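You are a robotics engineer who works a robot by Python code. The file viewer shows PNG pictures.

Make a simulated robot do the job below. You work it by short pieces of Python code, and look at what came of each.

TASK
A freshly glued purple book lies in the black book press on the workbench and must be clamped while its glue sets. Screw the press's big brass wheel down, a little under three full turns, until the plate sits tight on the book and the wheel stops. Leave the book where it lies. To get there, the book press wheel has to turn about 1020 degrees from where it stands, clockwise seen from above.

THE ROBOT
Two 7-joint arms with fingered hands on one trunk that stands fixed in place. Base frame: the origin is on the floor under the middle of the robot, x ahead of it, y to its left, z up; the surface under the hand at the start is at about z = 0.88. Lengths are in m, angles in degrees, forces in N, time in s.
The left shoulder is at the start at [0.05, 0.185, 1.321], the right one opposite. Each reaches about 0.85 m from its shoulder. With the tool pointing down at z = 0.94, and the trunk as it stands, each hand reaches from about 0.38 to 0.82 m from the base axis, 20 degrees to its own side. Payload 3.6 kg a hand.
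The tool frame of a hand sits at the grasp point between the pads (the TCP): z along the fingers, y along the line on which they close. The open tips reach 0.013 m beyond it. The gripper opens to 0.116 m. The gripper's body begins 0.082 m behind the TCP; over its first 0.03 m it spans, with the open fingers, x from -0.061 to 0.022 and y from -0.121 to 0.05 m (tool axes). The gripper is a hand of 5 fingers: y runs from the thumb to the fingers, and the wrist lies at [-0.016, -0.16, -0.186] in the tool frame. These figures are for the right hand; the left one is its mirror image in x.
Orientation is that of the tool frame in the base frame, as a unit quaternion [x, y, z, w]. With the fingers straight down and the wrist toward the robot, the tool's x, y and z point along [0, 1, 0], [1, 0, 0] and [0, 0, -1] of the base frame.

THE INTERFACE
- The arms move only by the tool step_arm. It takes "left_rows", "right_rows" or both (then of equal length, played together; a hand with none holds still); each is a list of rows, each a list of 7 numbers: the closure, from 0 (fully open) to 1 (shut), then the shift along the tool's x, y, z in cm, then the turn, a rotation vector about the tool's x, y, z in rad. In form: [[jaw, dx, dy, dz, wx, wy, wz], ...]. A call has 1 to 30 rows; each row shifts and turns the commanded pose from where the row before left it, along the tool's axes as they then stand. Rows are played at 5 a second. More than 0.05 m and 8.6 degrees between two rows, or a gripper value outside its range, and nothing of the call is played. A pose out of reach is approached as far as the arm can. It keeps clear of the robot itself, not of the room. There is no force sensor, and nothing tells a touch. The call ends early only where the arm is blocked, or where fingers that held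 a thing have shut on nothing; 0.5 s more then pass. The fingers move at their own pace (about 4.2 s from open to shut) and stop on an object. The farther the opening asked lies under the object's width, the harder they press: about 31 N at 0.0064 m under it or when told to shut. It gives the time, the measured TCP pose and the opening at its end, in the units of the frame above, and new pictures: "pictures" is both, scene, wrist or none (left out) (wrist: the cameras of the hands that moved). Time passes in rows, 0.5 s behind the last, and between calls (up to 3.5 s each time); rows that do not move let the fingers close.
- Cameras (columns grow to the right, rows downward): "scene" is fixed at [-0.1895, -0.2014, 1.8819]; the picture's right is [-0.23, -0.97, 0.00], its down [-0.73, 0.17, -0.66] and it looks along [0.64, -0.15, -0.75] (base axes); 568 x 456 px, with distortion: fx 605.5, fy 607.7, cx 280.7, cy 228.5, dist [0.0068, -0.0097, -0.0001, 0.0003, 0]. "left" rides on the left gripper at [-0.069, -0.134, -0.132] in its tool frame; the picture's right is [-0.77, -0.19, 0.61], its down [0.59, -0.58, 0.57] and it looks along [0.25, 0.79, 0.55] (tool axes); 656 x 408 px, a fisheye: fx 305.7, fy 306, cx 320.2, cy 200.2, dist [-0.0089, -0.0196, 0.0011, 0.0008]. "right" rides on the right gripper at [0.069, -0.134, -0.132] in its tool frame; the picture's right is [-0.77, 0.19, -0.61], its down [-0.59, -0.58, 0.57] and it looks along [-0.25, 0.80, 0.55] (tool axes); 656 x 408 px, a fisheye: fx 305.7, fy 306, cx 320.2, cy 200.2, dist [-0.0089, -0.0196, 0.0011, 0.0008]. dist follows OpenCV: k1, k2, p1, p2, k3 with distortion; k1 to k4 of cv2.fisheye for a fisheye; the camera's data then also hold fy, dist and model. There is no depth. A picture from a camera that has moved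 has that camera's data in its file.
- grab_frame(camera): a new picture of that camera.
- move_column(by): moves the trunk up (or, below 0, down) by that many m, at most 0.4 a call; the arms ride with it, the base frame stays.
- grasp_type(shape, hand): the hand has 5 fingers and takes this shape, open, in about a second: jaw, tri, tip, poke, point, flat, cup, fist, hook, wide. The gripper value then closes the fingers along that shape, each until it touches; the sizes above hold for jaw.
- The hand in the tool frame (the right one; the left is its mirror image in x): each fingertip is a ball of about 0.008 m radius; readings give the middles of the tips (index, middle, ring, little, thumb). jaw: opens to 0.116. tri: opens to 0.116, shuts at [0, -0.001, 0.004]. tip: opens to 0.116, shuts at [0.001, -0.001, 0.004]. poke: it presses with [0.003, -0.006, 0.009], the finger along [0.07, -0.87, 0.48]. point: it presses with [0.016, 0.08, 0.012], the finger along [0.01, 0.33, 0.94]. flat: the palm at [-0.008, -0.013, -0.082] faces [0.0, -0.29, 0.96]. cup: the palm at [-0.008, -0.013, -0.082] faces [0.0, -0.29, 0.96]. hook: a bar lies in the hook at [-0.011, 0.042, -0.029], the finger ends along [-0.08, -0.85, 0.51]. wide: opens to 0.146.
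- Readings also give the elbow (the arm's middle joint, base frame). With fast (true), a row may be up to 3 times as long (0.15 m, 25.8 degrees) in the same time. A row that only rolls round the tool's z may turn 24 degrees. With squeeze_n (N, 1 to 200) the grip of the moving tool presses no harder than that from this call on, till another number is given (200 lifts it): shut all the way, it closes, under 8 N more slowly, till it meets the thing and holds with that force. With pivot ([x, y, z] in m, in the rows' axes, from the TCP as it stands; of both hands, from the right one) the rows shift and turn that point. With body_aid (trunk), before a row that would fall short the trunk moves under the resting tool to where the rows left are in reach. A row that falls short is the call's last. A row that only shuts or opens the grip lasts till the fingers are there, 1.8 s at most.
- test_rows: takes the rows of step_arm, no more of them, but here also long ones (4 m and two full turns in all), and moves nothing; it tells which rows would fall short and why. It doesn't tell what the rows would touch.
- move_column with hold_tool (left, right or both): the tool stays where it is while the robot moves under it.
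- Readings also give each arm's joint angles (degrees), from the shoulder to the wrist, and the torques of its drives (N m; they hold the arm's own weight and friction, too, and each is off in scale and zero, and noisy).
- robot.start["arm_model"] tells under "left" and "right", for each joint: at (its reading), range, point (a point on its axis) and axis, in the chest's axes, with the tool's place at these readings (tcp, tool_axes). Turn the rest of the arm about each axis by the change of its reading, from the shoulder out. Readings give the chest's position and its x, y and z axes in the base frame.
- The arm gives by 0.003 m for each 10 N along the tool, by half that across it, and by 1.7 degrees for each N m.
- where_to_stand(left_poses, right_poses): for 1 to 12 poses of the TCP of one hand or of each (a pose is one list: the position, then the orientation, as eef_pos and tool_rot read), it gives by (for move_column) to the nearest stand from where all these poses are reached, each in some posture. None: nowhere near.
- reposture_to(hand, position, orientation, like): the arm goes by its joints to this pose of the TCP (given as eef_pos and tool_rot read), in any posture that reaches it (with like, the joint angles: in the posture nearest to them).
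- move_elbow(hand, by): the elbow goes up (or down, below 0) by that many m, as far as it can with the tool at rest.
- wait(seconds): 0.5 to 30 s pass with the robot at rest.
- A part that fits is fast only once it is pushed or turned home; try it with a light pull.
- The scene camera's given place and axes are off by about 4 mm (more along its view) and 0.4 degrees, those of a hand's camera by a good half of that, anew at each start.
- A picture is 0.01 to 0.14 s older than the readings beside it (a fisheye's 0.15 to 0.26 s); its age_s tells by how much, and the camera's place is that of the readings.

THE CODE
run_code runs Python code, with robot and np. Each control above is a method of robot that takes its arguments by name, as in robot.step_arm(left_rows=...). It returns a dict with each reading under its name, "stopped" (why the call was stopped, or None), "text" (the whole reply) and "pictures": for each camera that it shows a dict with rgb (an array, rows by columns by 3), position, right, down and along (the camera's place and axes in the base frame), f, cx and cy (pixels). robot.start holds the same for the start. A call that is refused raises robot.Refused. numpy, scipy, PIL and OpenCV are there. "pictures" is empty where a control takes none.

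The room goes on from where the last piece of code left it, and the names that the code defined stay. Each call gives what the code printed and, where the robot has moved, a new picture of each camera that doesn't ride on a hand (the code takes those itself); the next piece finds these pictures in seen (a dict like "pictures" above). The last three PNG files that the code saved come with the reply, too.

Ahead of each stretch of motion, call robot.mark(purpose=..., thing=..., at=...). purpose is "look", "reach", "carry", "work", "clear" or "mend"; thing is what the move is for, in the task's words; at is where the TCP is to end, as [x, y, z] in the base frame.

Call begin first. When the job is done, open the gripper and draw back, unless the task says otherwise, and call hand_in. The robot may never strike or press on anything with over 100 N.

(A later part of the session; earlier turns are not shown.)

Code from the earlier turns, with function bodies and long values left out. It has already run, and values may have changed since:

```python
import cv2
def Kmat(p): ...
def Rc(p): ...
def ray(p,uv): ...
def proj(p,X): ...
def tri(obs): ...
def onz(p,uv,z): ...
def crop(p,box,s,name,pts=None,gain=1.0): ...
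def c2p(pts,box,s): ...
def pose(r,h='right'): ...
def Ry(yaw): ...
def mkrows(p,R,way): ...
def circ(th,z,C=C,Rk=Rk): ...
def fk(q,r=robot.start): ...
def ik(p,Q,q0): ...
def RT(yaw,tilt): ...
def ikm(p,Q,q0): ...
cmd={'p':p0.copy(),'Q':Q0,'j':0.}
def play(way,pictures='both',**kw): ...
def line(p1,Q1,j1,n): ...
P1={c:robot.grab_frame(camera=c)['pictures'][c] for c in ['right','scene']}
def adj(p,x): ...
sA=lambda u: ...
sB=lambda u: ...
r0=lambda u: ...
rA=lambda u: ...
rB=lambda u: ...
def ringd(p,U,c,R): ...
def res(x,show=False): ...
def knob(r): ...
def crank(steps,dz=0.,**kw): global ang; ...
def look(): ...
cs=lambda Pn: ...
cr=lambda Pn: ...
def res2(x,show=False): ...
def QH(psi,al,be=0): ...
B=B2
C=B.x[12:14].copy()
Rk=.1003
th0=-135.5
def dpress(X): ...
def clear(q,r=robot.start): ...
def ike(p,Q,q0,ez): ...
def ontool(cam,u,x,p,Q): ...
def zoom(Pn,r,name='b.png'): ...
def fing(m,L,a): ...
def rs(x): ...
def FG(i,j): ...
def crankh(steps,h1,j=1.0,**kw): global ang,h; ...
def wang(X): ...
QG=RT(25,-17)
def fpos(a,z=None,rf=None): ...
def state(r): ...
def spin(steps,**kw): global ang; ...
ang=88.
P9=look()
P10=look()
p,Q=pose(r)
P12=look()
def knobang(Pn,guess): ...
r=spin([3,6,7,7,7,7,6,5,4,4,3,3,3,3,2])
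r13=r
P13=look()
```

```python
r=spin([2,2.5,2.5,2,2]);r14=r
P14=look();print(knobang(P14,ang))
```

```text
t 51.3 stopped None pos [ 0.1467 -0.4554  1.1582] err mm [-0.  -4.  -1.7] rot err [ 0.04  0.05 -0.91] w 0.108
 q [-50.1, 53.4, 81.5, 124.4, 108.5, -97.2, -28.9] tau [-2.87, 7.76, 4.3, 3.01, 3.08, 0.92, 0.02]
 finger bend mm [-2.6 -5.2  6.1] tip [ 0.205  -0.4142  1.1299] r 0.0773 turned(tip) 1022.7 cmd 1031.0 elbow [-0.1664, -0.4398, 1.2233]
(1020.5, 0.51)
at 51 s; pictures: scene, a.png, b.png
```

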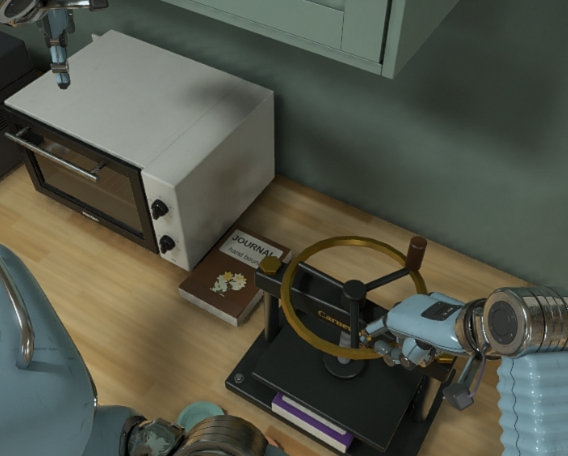

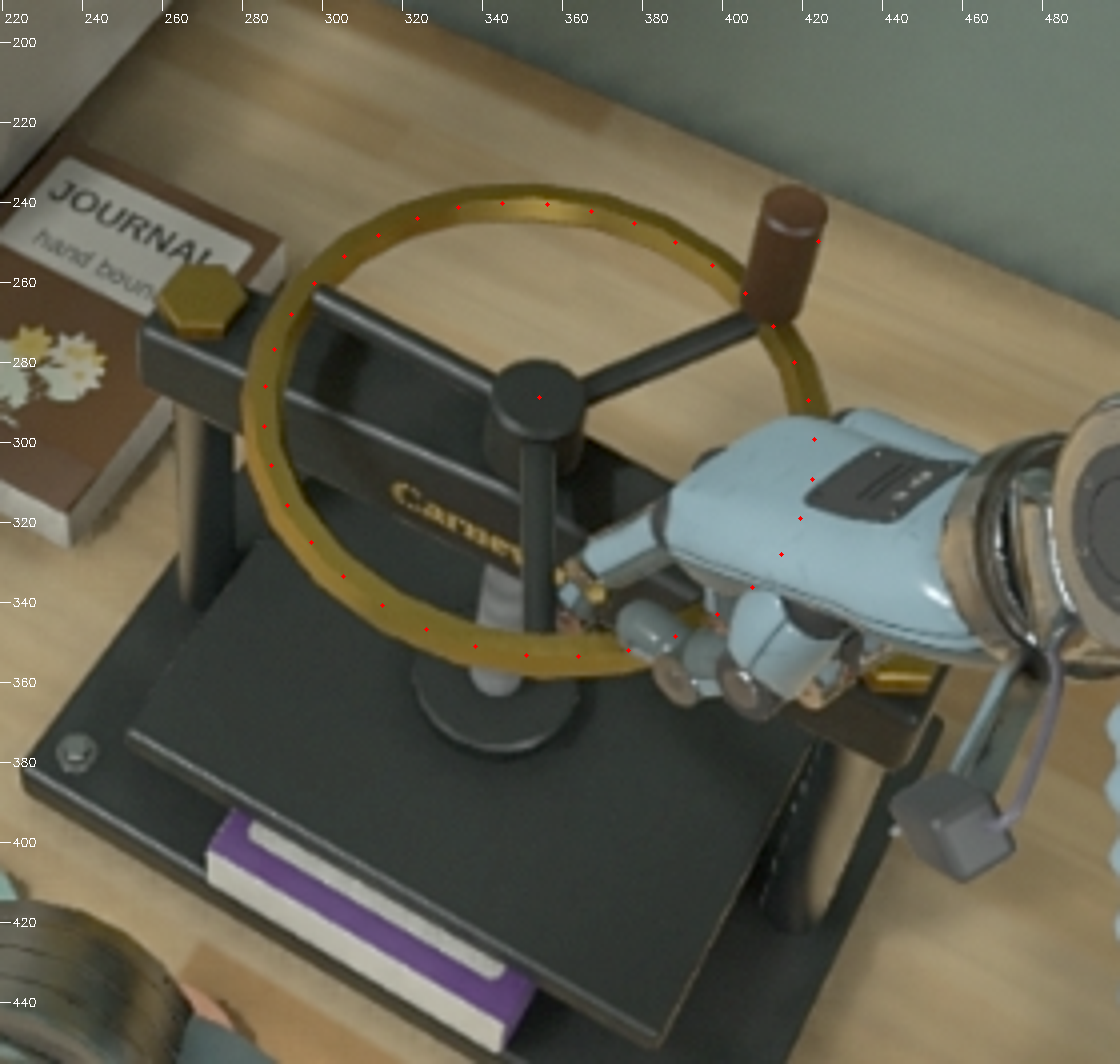

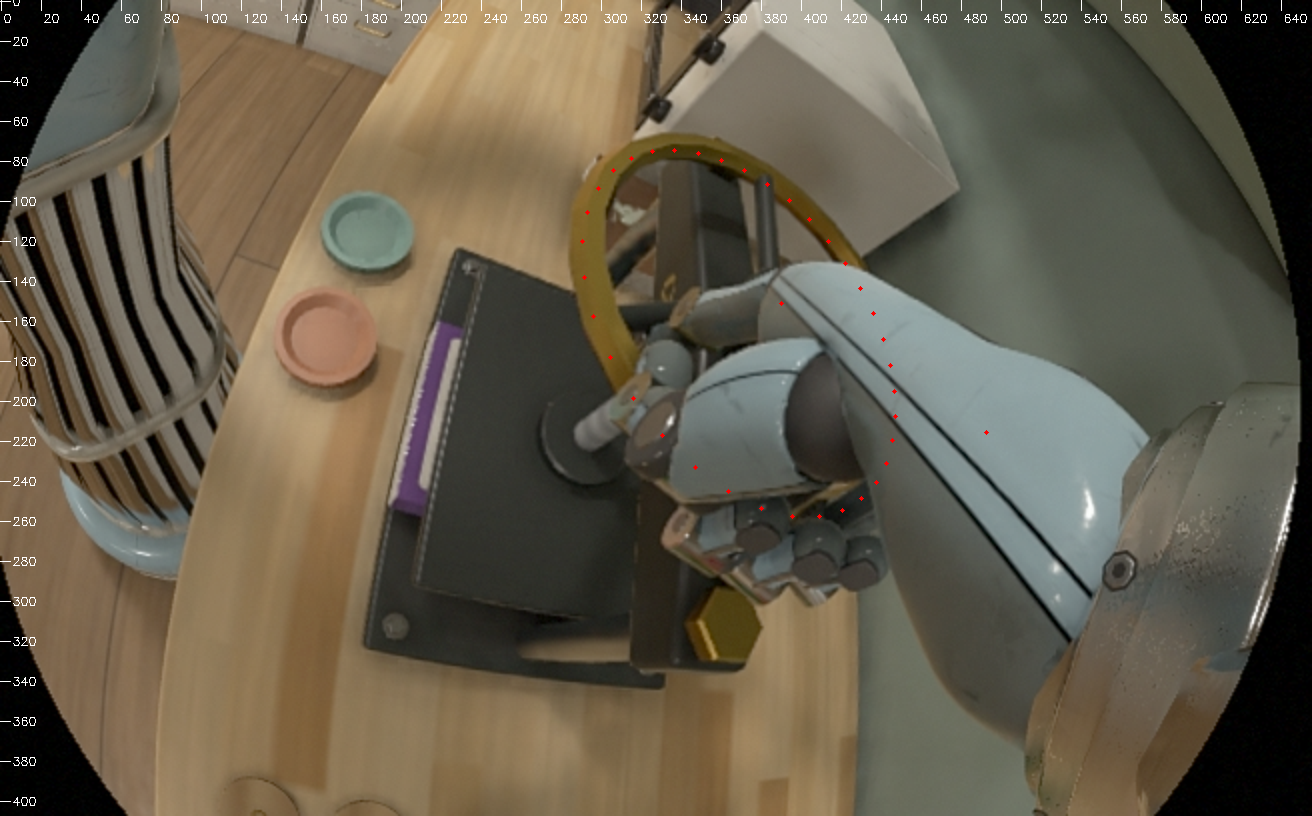

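```python
r=spin([2,2,2,1]);r15=r
P15=look();print(knobang(P15,ang-5))
def Fest(ra,rb):
    a,T,pts,axs=fk(np.array(rb['right_joint angles']),rb);X=a+T@np.array([.016,.072,-.012])
    J=np.cross(axs,X-pts);d=np.array(rb['right_joint torques'])-np.array(ra['right_joint torques']);W=1/np.array([.7,.7,.5,.5,.15,.15,.1])
    return np.linalg.lstsq(J*W[:,None],d*W,rcond=None)[0]
print(Fest(r13,r14),Fest(r14,r15))
```

```text
t 52.6 stopped None pos [ 0.1486 -0.4504  1.1578] err mm [-1.2 -7.5 -2.1] rot err [ 0.28 -0.08 -1.77] w 0.108
 q [-50.1, 53.0, 81.6, 126.1, 108.4, -96.6, -27.1] tau [-1.09, 9.84, 2.56, 4.96, 4.77, 1.78, -0.03]
 finger bend mm [-1.3 -6.5  5. ] tip [ 0.2063 -0.4091  1.1313] r 0.0769 turned(tip) 1026.5 cmd 1038.0 elbow [-0.1674, -0.4348, 1.2223]
(1024.0, 0.52)
[ 2.3076  4.8113 -1.9013] [ 6.0923  7.7576 -2.7215]
at 53 s; pictures: scene, a.png, b.png
```

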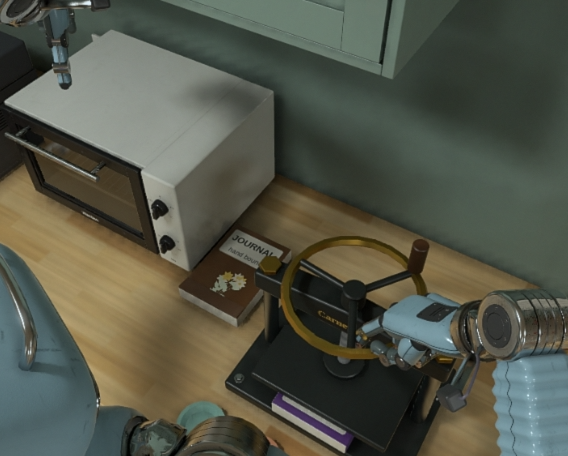

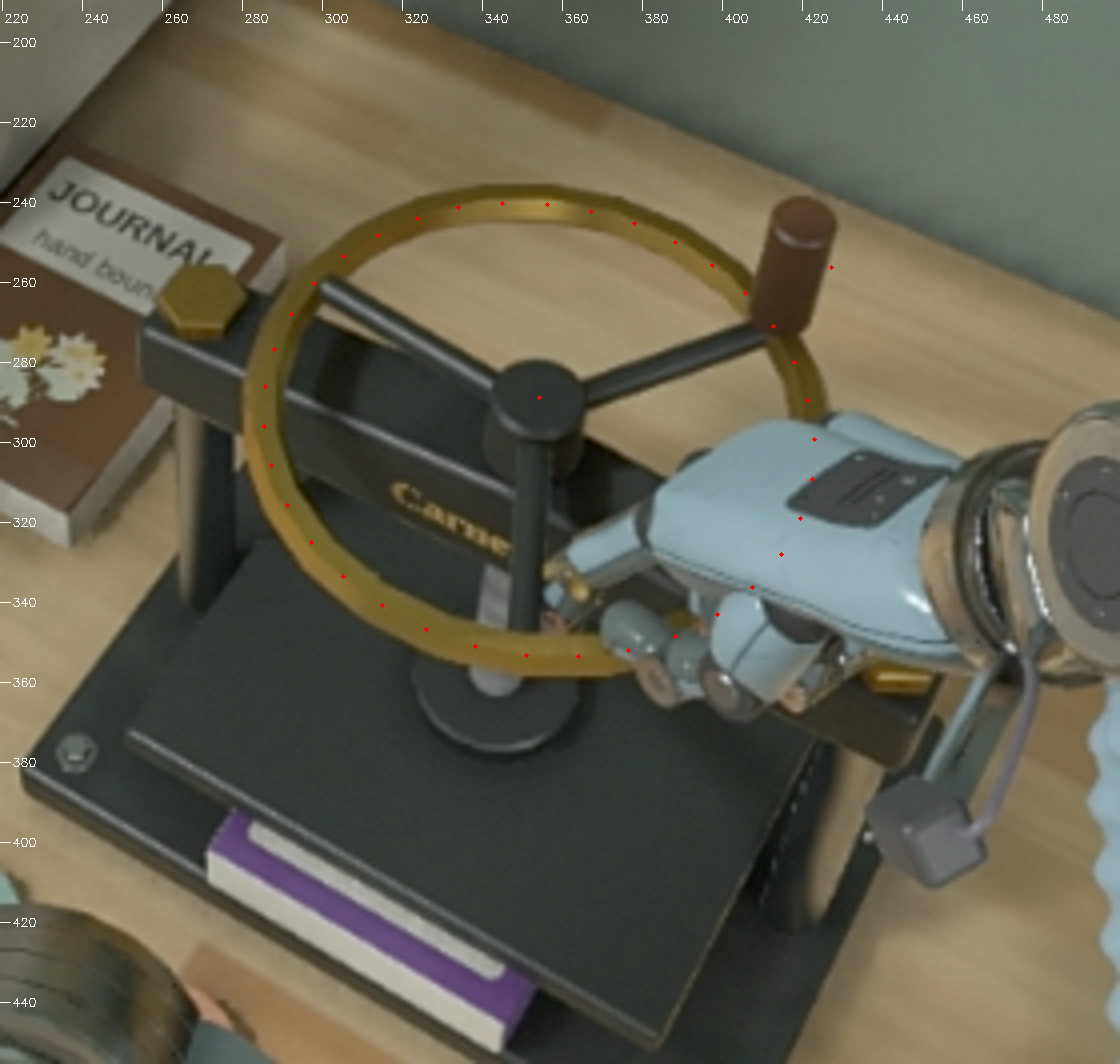

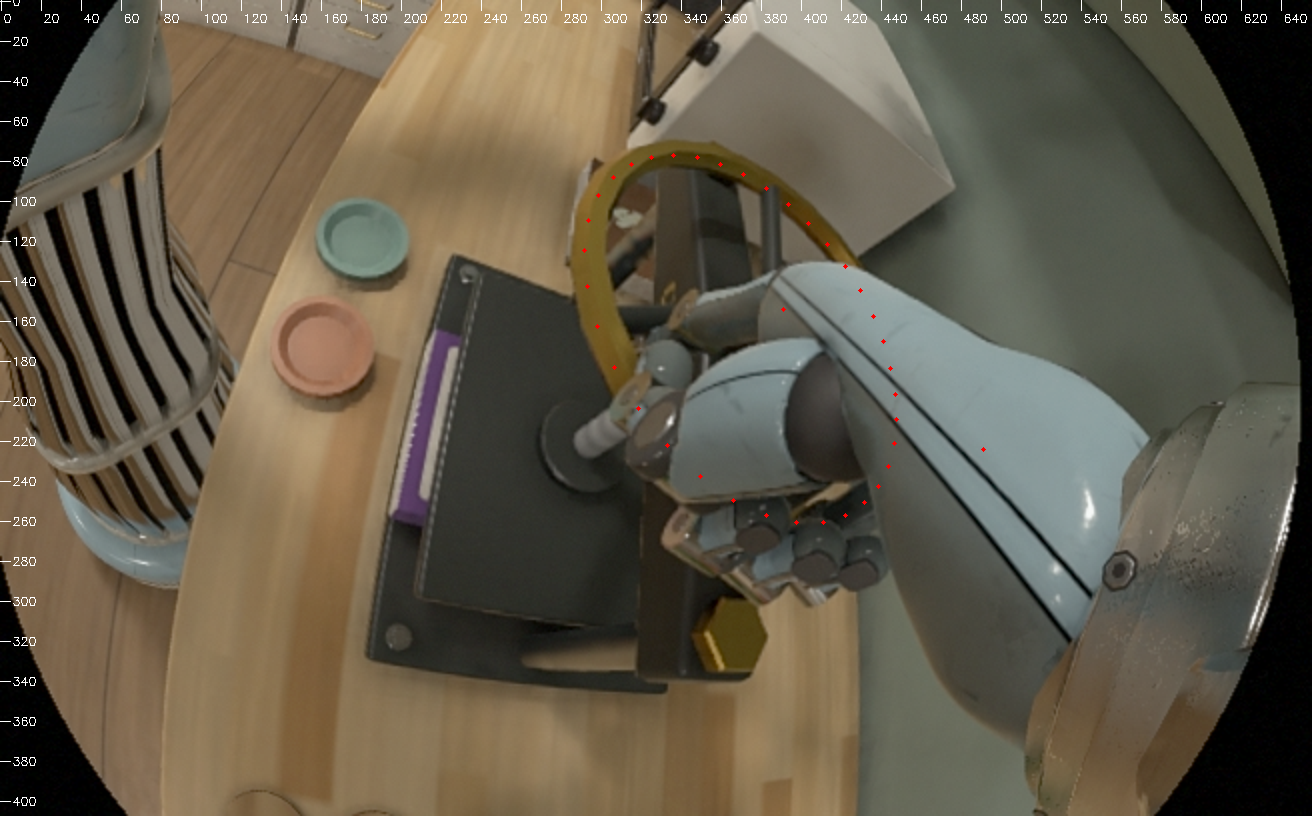

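```python
r=spin([2,2,2,1]);r16=r
P16=look();print(knobang(P16,ang-10));print(Fest(r15,r16))
```

```text
t 53.9 stopped None pos [ 0.1491 -0.4464  1.1563] err mm [ -4.7 -11.6  -3.6] rot err [ 0.22 -0.28 -2.43] w 0.108
 q [-49.9, 52.9, 81.3, 127.6, 108.0, -95.8, -25.2] tau [-0.16, 10.35, 0.88, 7.49, 6.97, 2.78, 0.07]
 finger bend mm [-2.  -7.3  6.5] tip [ 0.2065 -0.4069  1.1287] r 0.0772 turned(tip) 1028.2 cmd 1045.0 elbow [-0.1678, -0.4321, 1.2214]
(1026.4, 0.54)
[ 6.1397  9.2452 -1.9193]
at 54 s; pictures: scene, a.png, b.png
```

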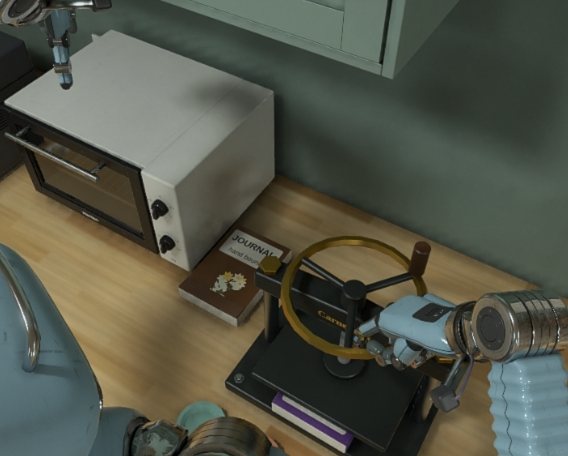

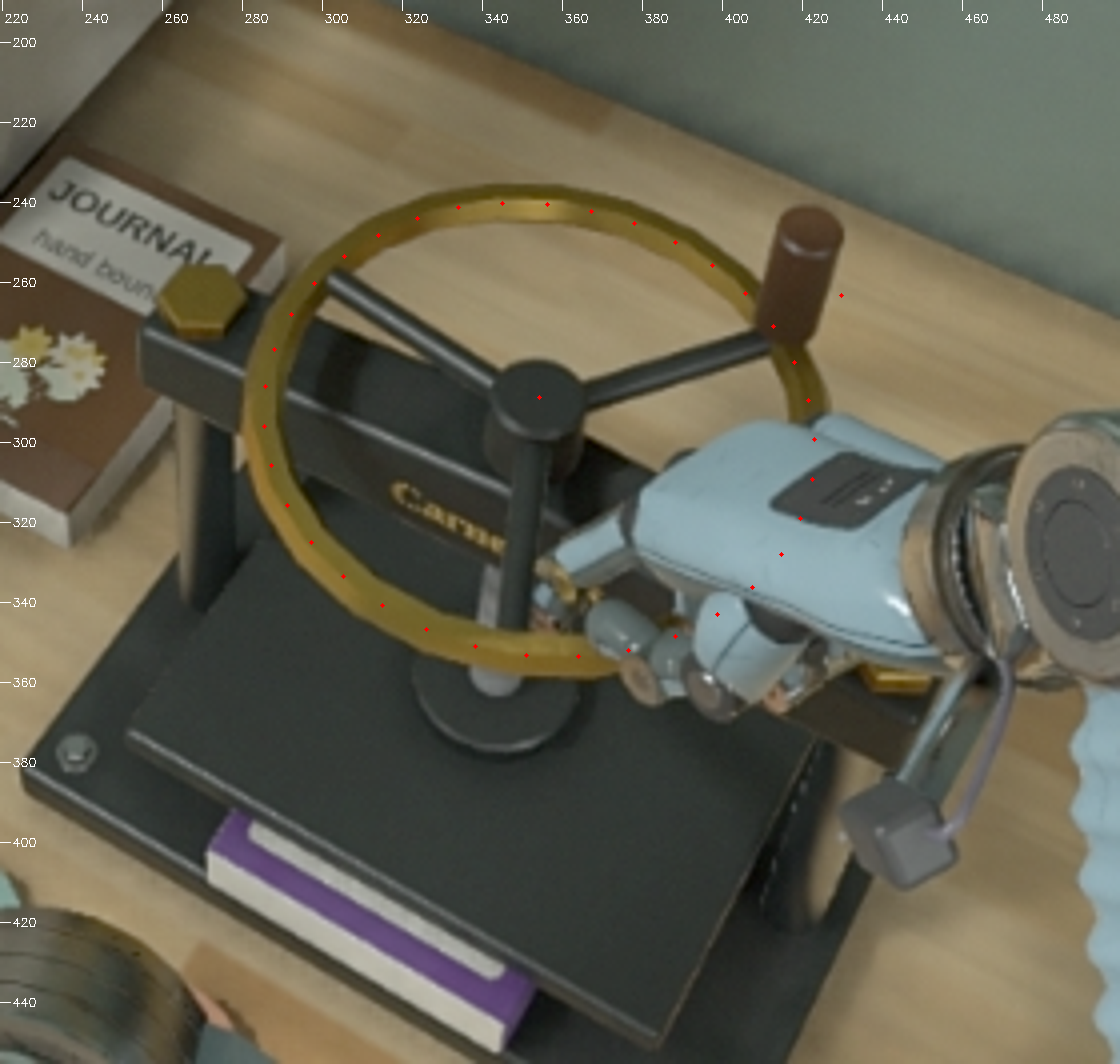

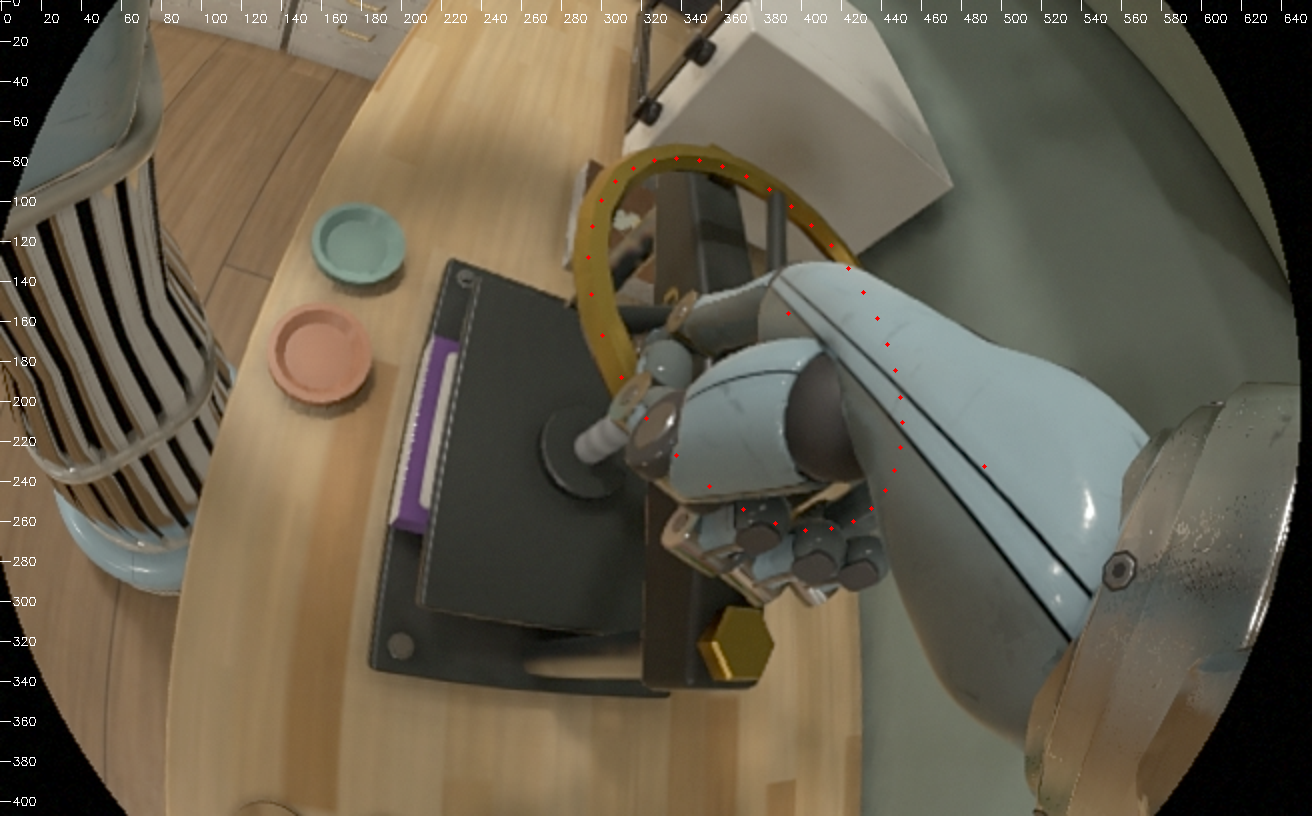

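```python
w=[(0.,fpos(a),QG) for a in [1041,1036,1031,1026,1021,1016]]
e=fpos(1010)
w+=[(0.,fpos(1012)+[0,0,.006],QG)]+[(0.,e+[0,dy,dz],QG) for dy,dz in [(0,.022),(-.002,.045),(-.008,.072),(-.016,.1),(-.024,.122),(-.03,.135)]]
t=robot.test_rows(right_rows=mkrows(cmd['p'],cmd['Q'],w))['text'];print(t);assert 'every row' in t
robot.mark(purpose='clear',thing='book press wheel',at=list(map(float,w[-1][1])))
r=play(w,pictures='none');ang=1020.
P17=look();print(knobang(P17,1022))
crop(P17['scene'],(230,340,420,456),6,'c.png',gain=1.6)
```

```text
every row is in reach
right fingertips at the last pose, as now bent (base frame): [[0.201, -0.466, 1.265], [0.141, -0.521, 1.353], [0.144, -0.536, 1.36], [0.151, -0.546, 1.365], [0.173, -0.475, 1.32]]
t 57.0 stopped None pos [ 0.1448 -0.5069  1.2932] err mm [ 0.6  1.4 -1.7] rot err [0.34 0.16 0.13] w 0.108
 q [-55.3, 72.2, 100.0, 99.1, 117.7, -111.1, -30.5] tau [-3.5, 7.94, 5.72, -0.55, 0.41, 0.81, 0.01]
(1025.7, 0.25)
at 57 s; pictures: scene, a.png, b.png, c.png
```

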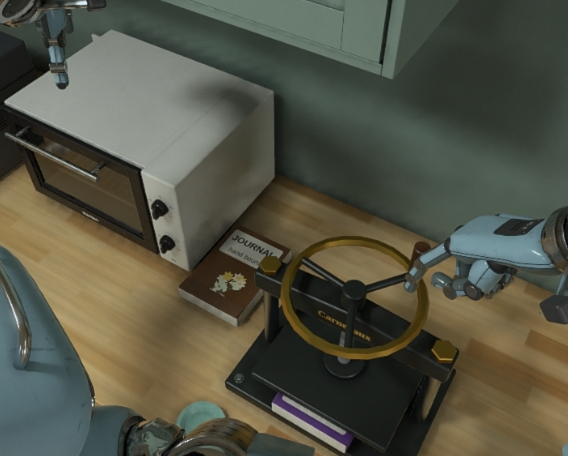

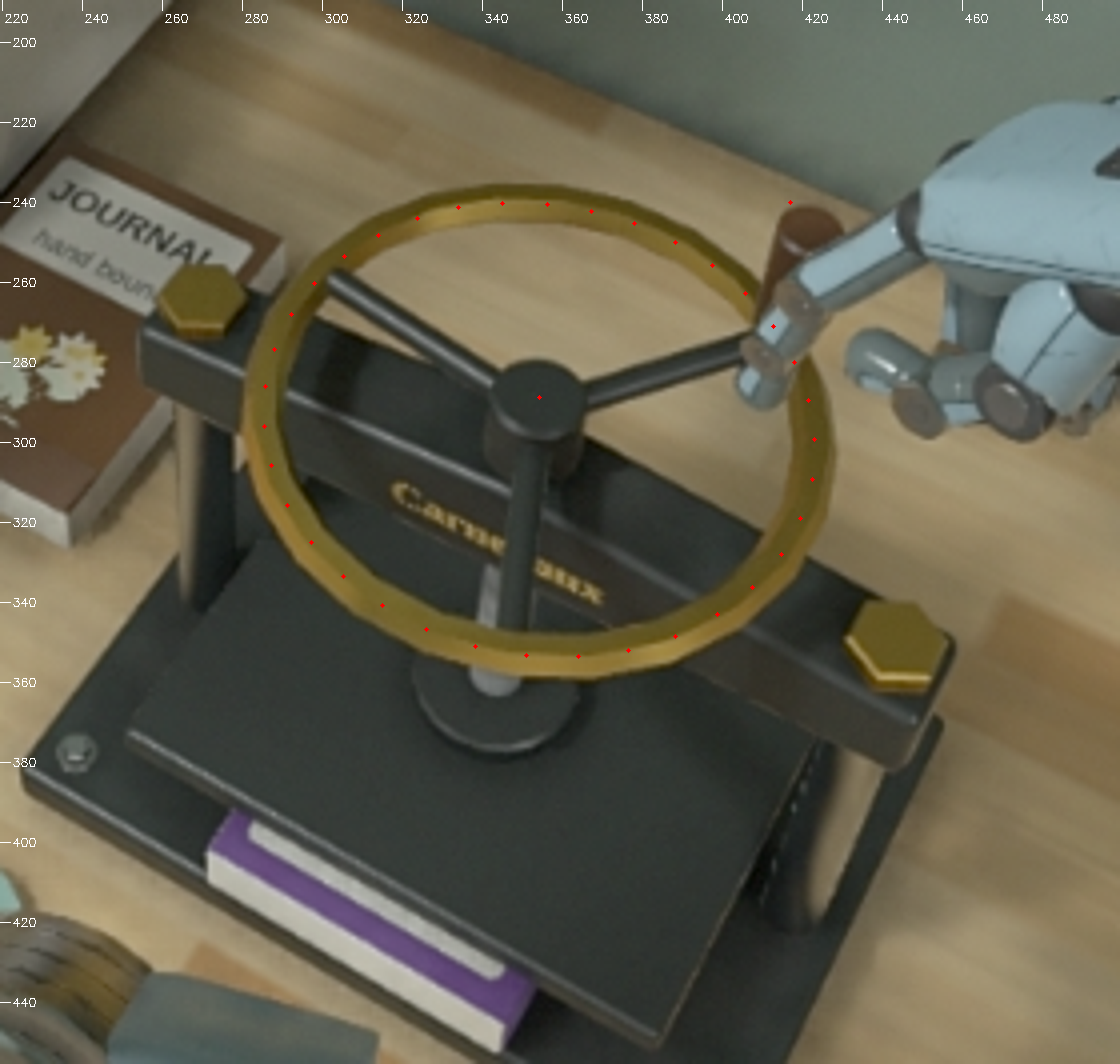

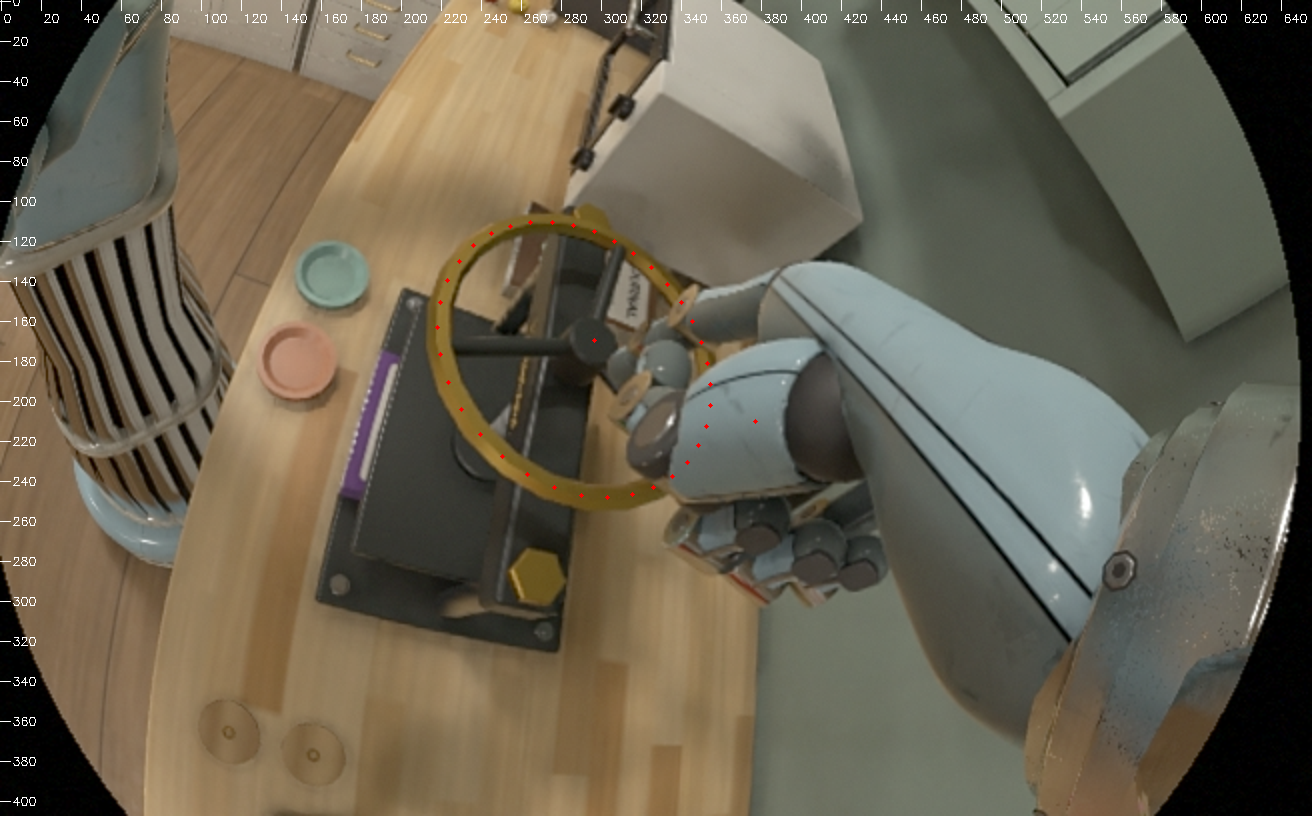

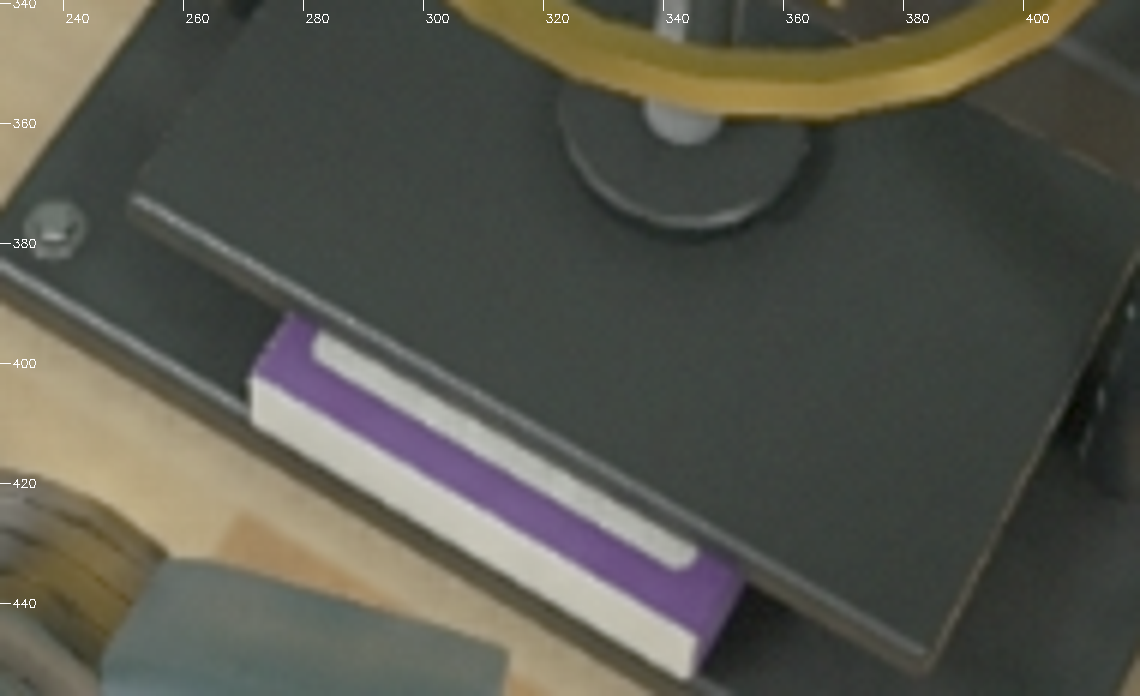

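```python
robot.mark(purpose='clear',thing='book press wheel',at=list(map(float,cmd['p'])))
r=robot.grasp_type(shape='jaw',hand='right');print(r['right_gripper_width'],r['stopped'])
P18={c:robot.grab_frame(camera=c)['pictures'][c] for c in ['right','scene']}
from scipy.ndimage import map_coordinates
def spk(Pn,a0):
    A=np.arange(a0-12,a0+12,.1);im=Pn['scene']['rgb'][...,0].astype(float);v=[]
    for a in A:
        U=proj(cs(Pn),np.array([circ(a,B.x[14],C,rr) for rr in np.linspace(.066,.082,10)]));v.append(map_coordinates(im,[U[:,1],U[:,0]],order=1).mean())
    v=np.array(v);m=v<(v.min()+np.median(v))/2;return A[m].mean()
a1=spk(P1,-15.5);a2=spk(P16,-82);print(a1,a2,'turn',(a1-120)-(a2-1080))
print('left spoke loaded / released',spk(P16,36),spk(P18,36))
# plate corner: same x,y as at the start
xy=onz(cs(P1),sB((835,1052)),.974)[:2]
def zat(u):
    zs=np.arange(.9,1.,.0002);U=proj(cs(P18),np.c_[np.tile(xy,(len(zs),1)),zs]);return zs[np.argmin(((U-u)**2).sum(1))]
print('plate top',zat(c2p((927,655),(230,340),6)),'bottom',zat(c2p((922,678),(230,340),6)),'book top 0.928')
crop(P18['scene'],(220,190,500,456),4,'a.png',gain=1.4)
```

```text
0.105 None
-15.149999999999823 -82.90000000000063 turn 1027.7500000000007
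left spoke loaded / released 37.13239436619737 37.09420289855091
plate top 0.9397999999999956 bottom 0.9245999999999973 book top 0.928
at 58 s; pictures: scene, a.png
```

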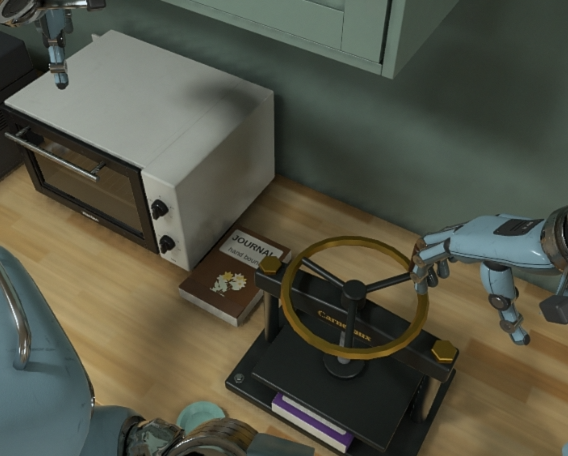

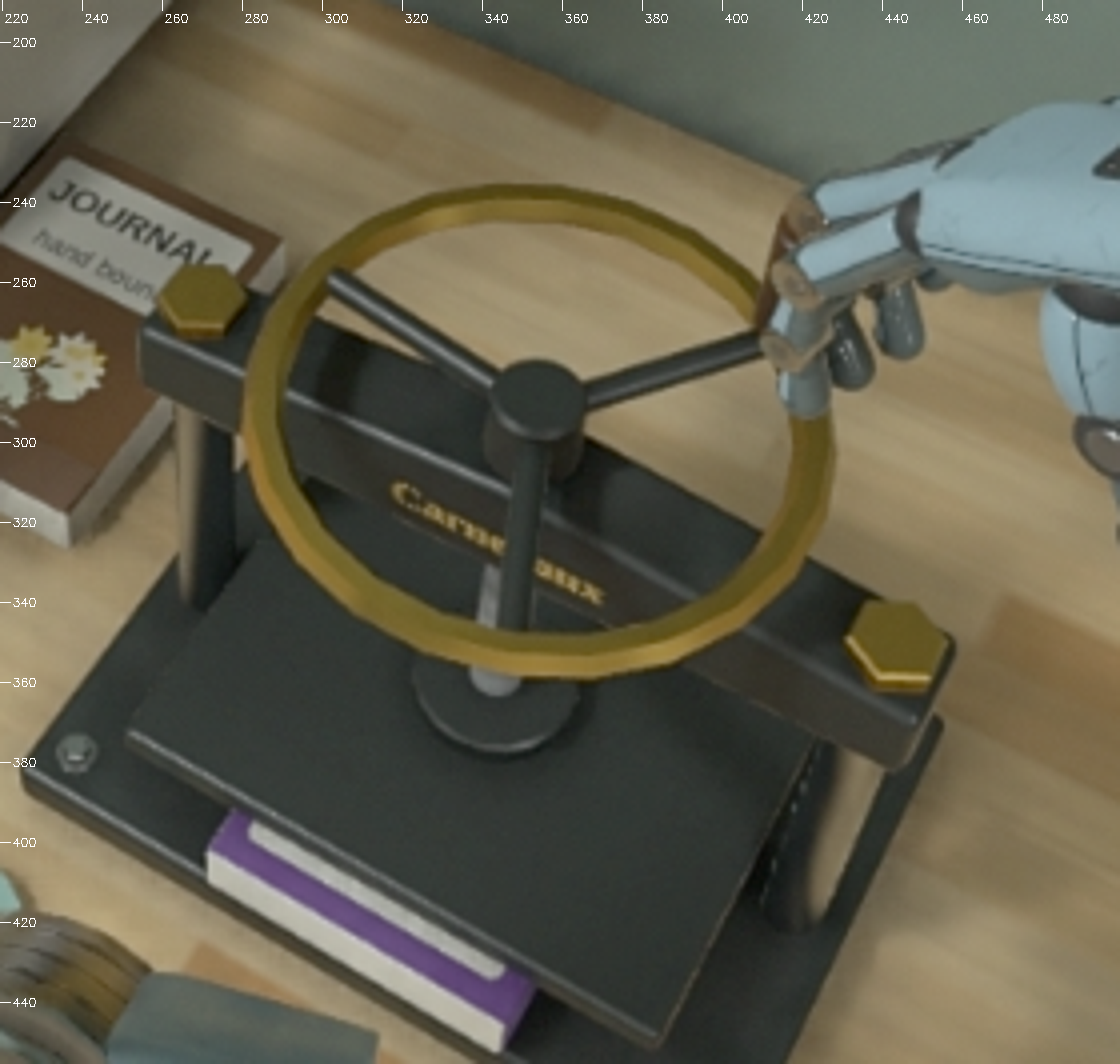

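Request:
hand_in()

```text
Handed in.
```

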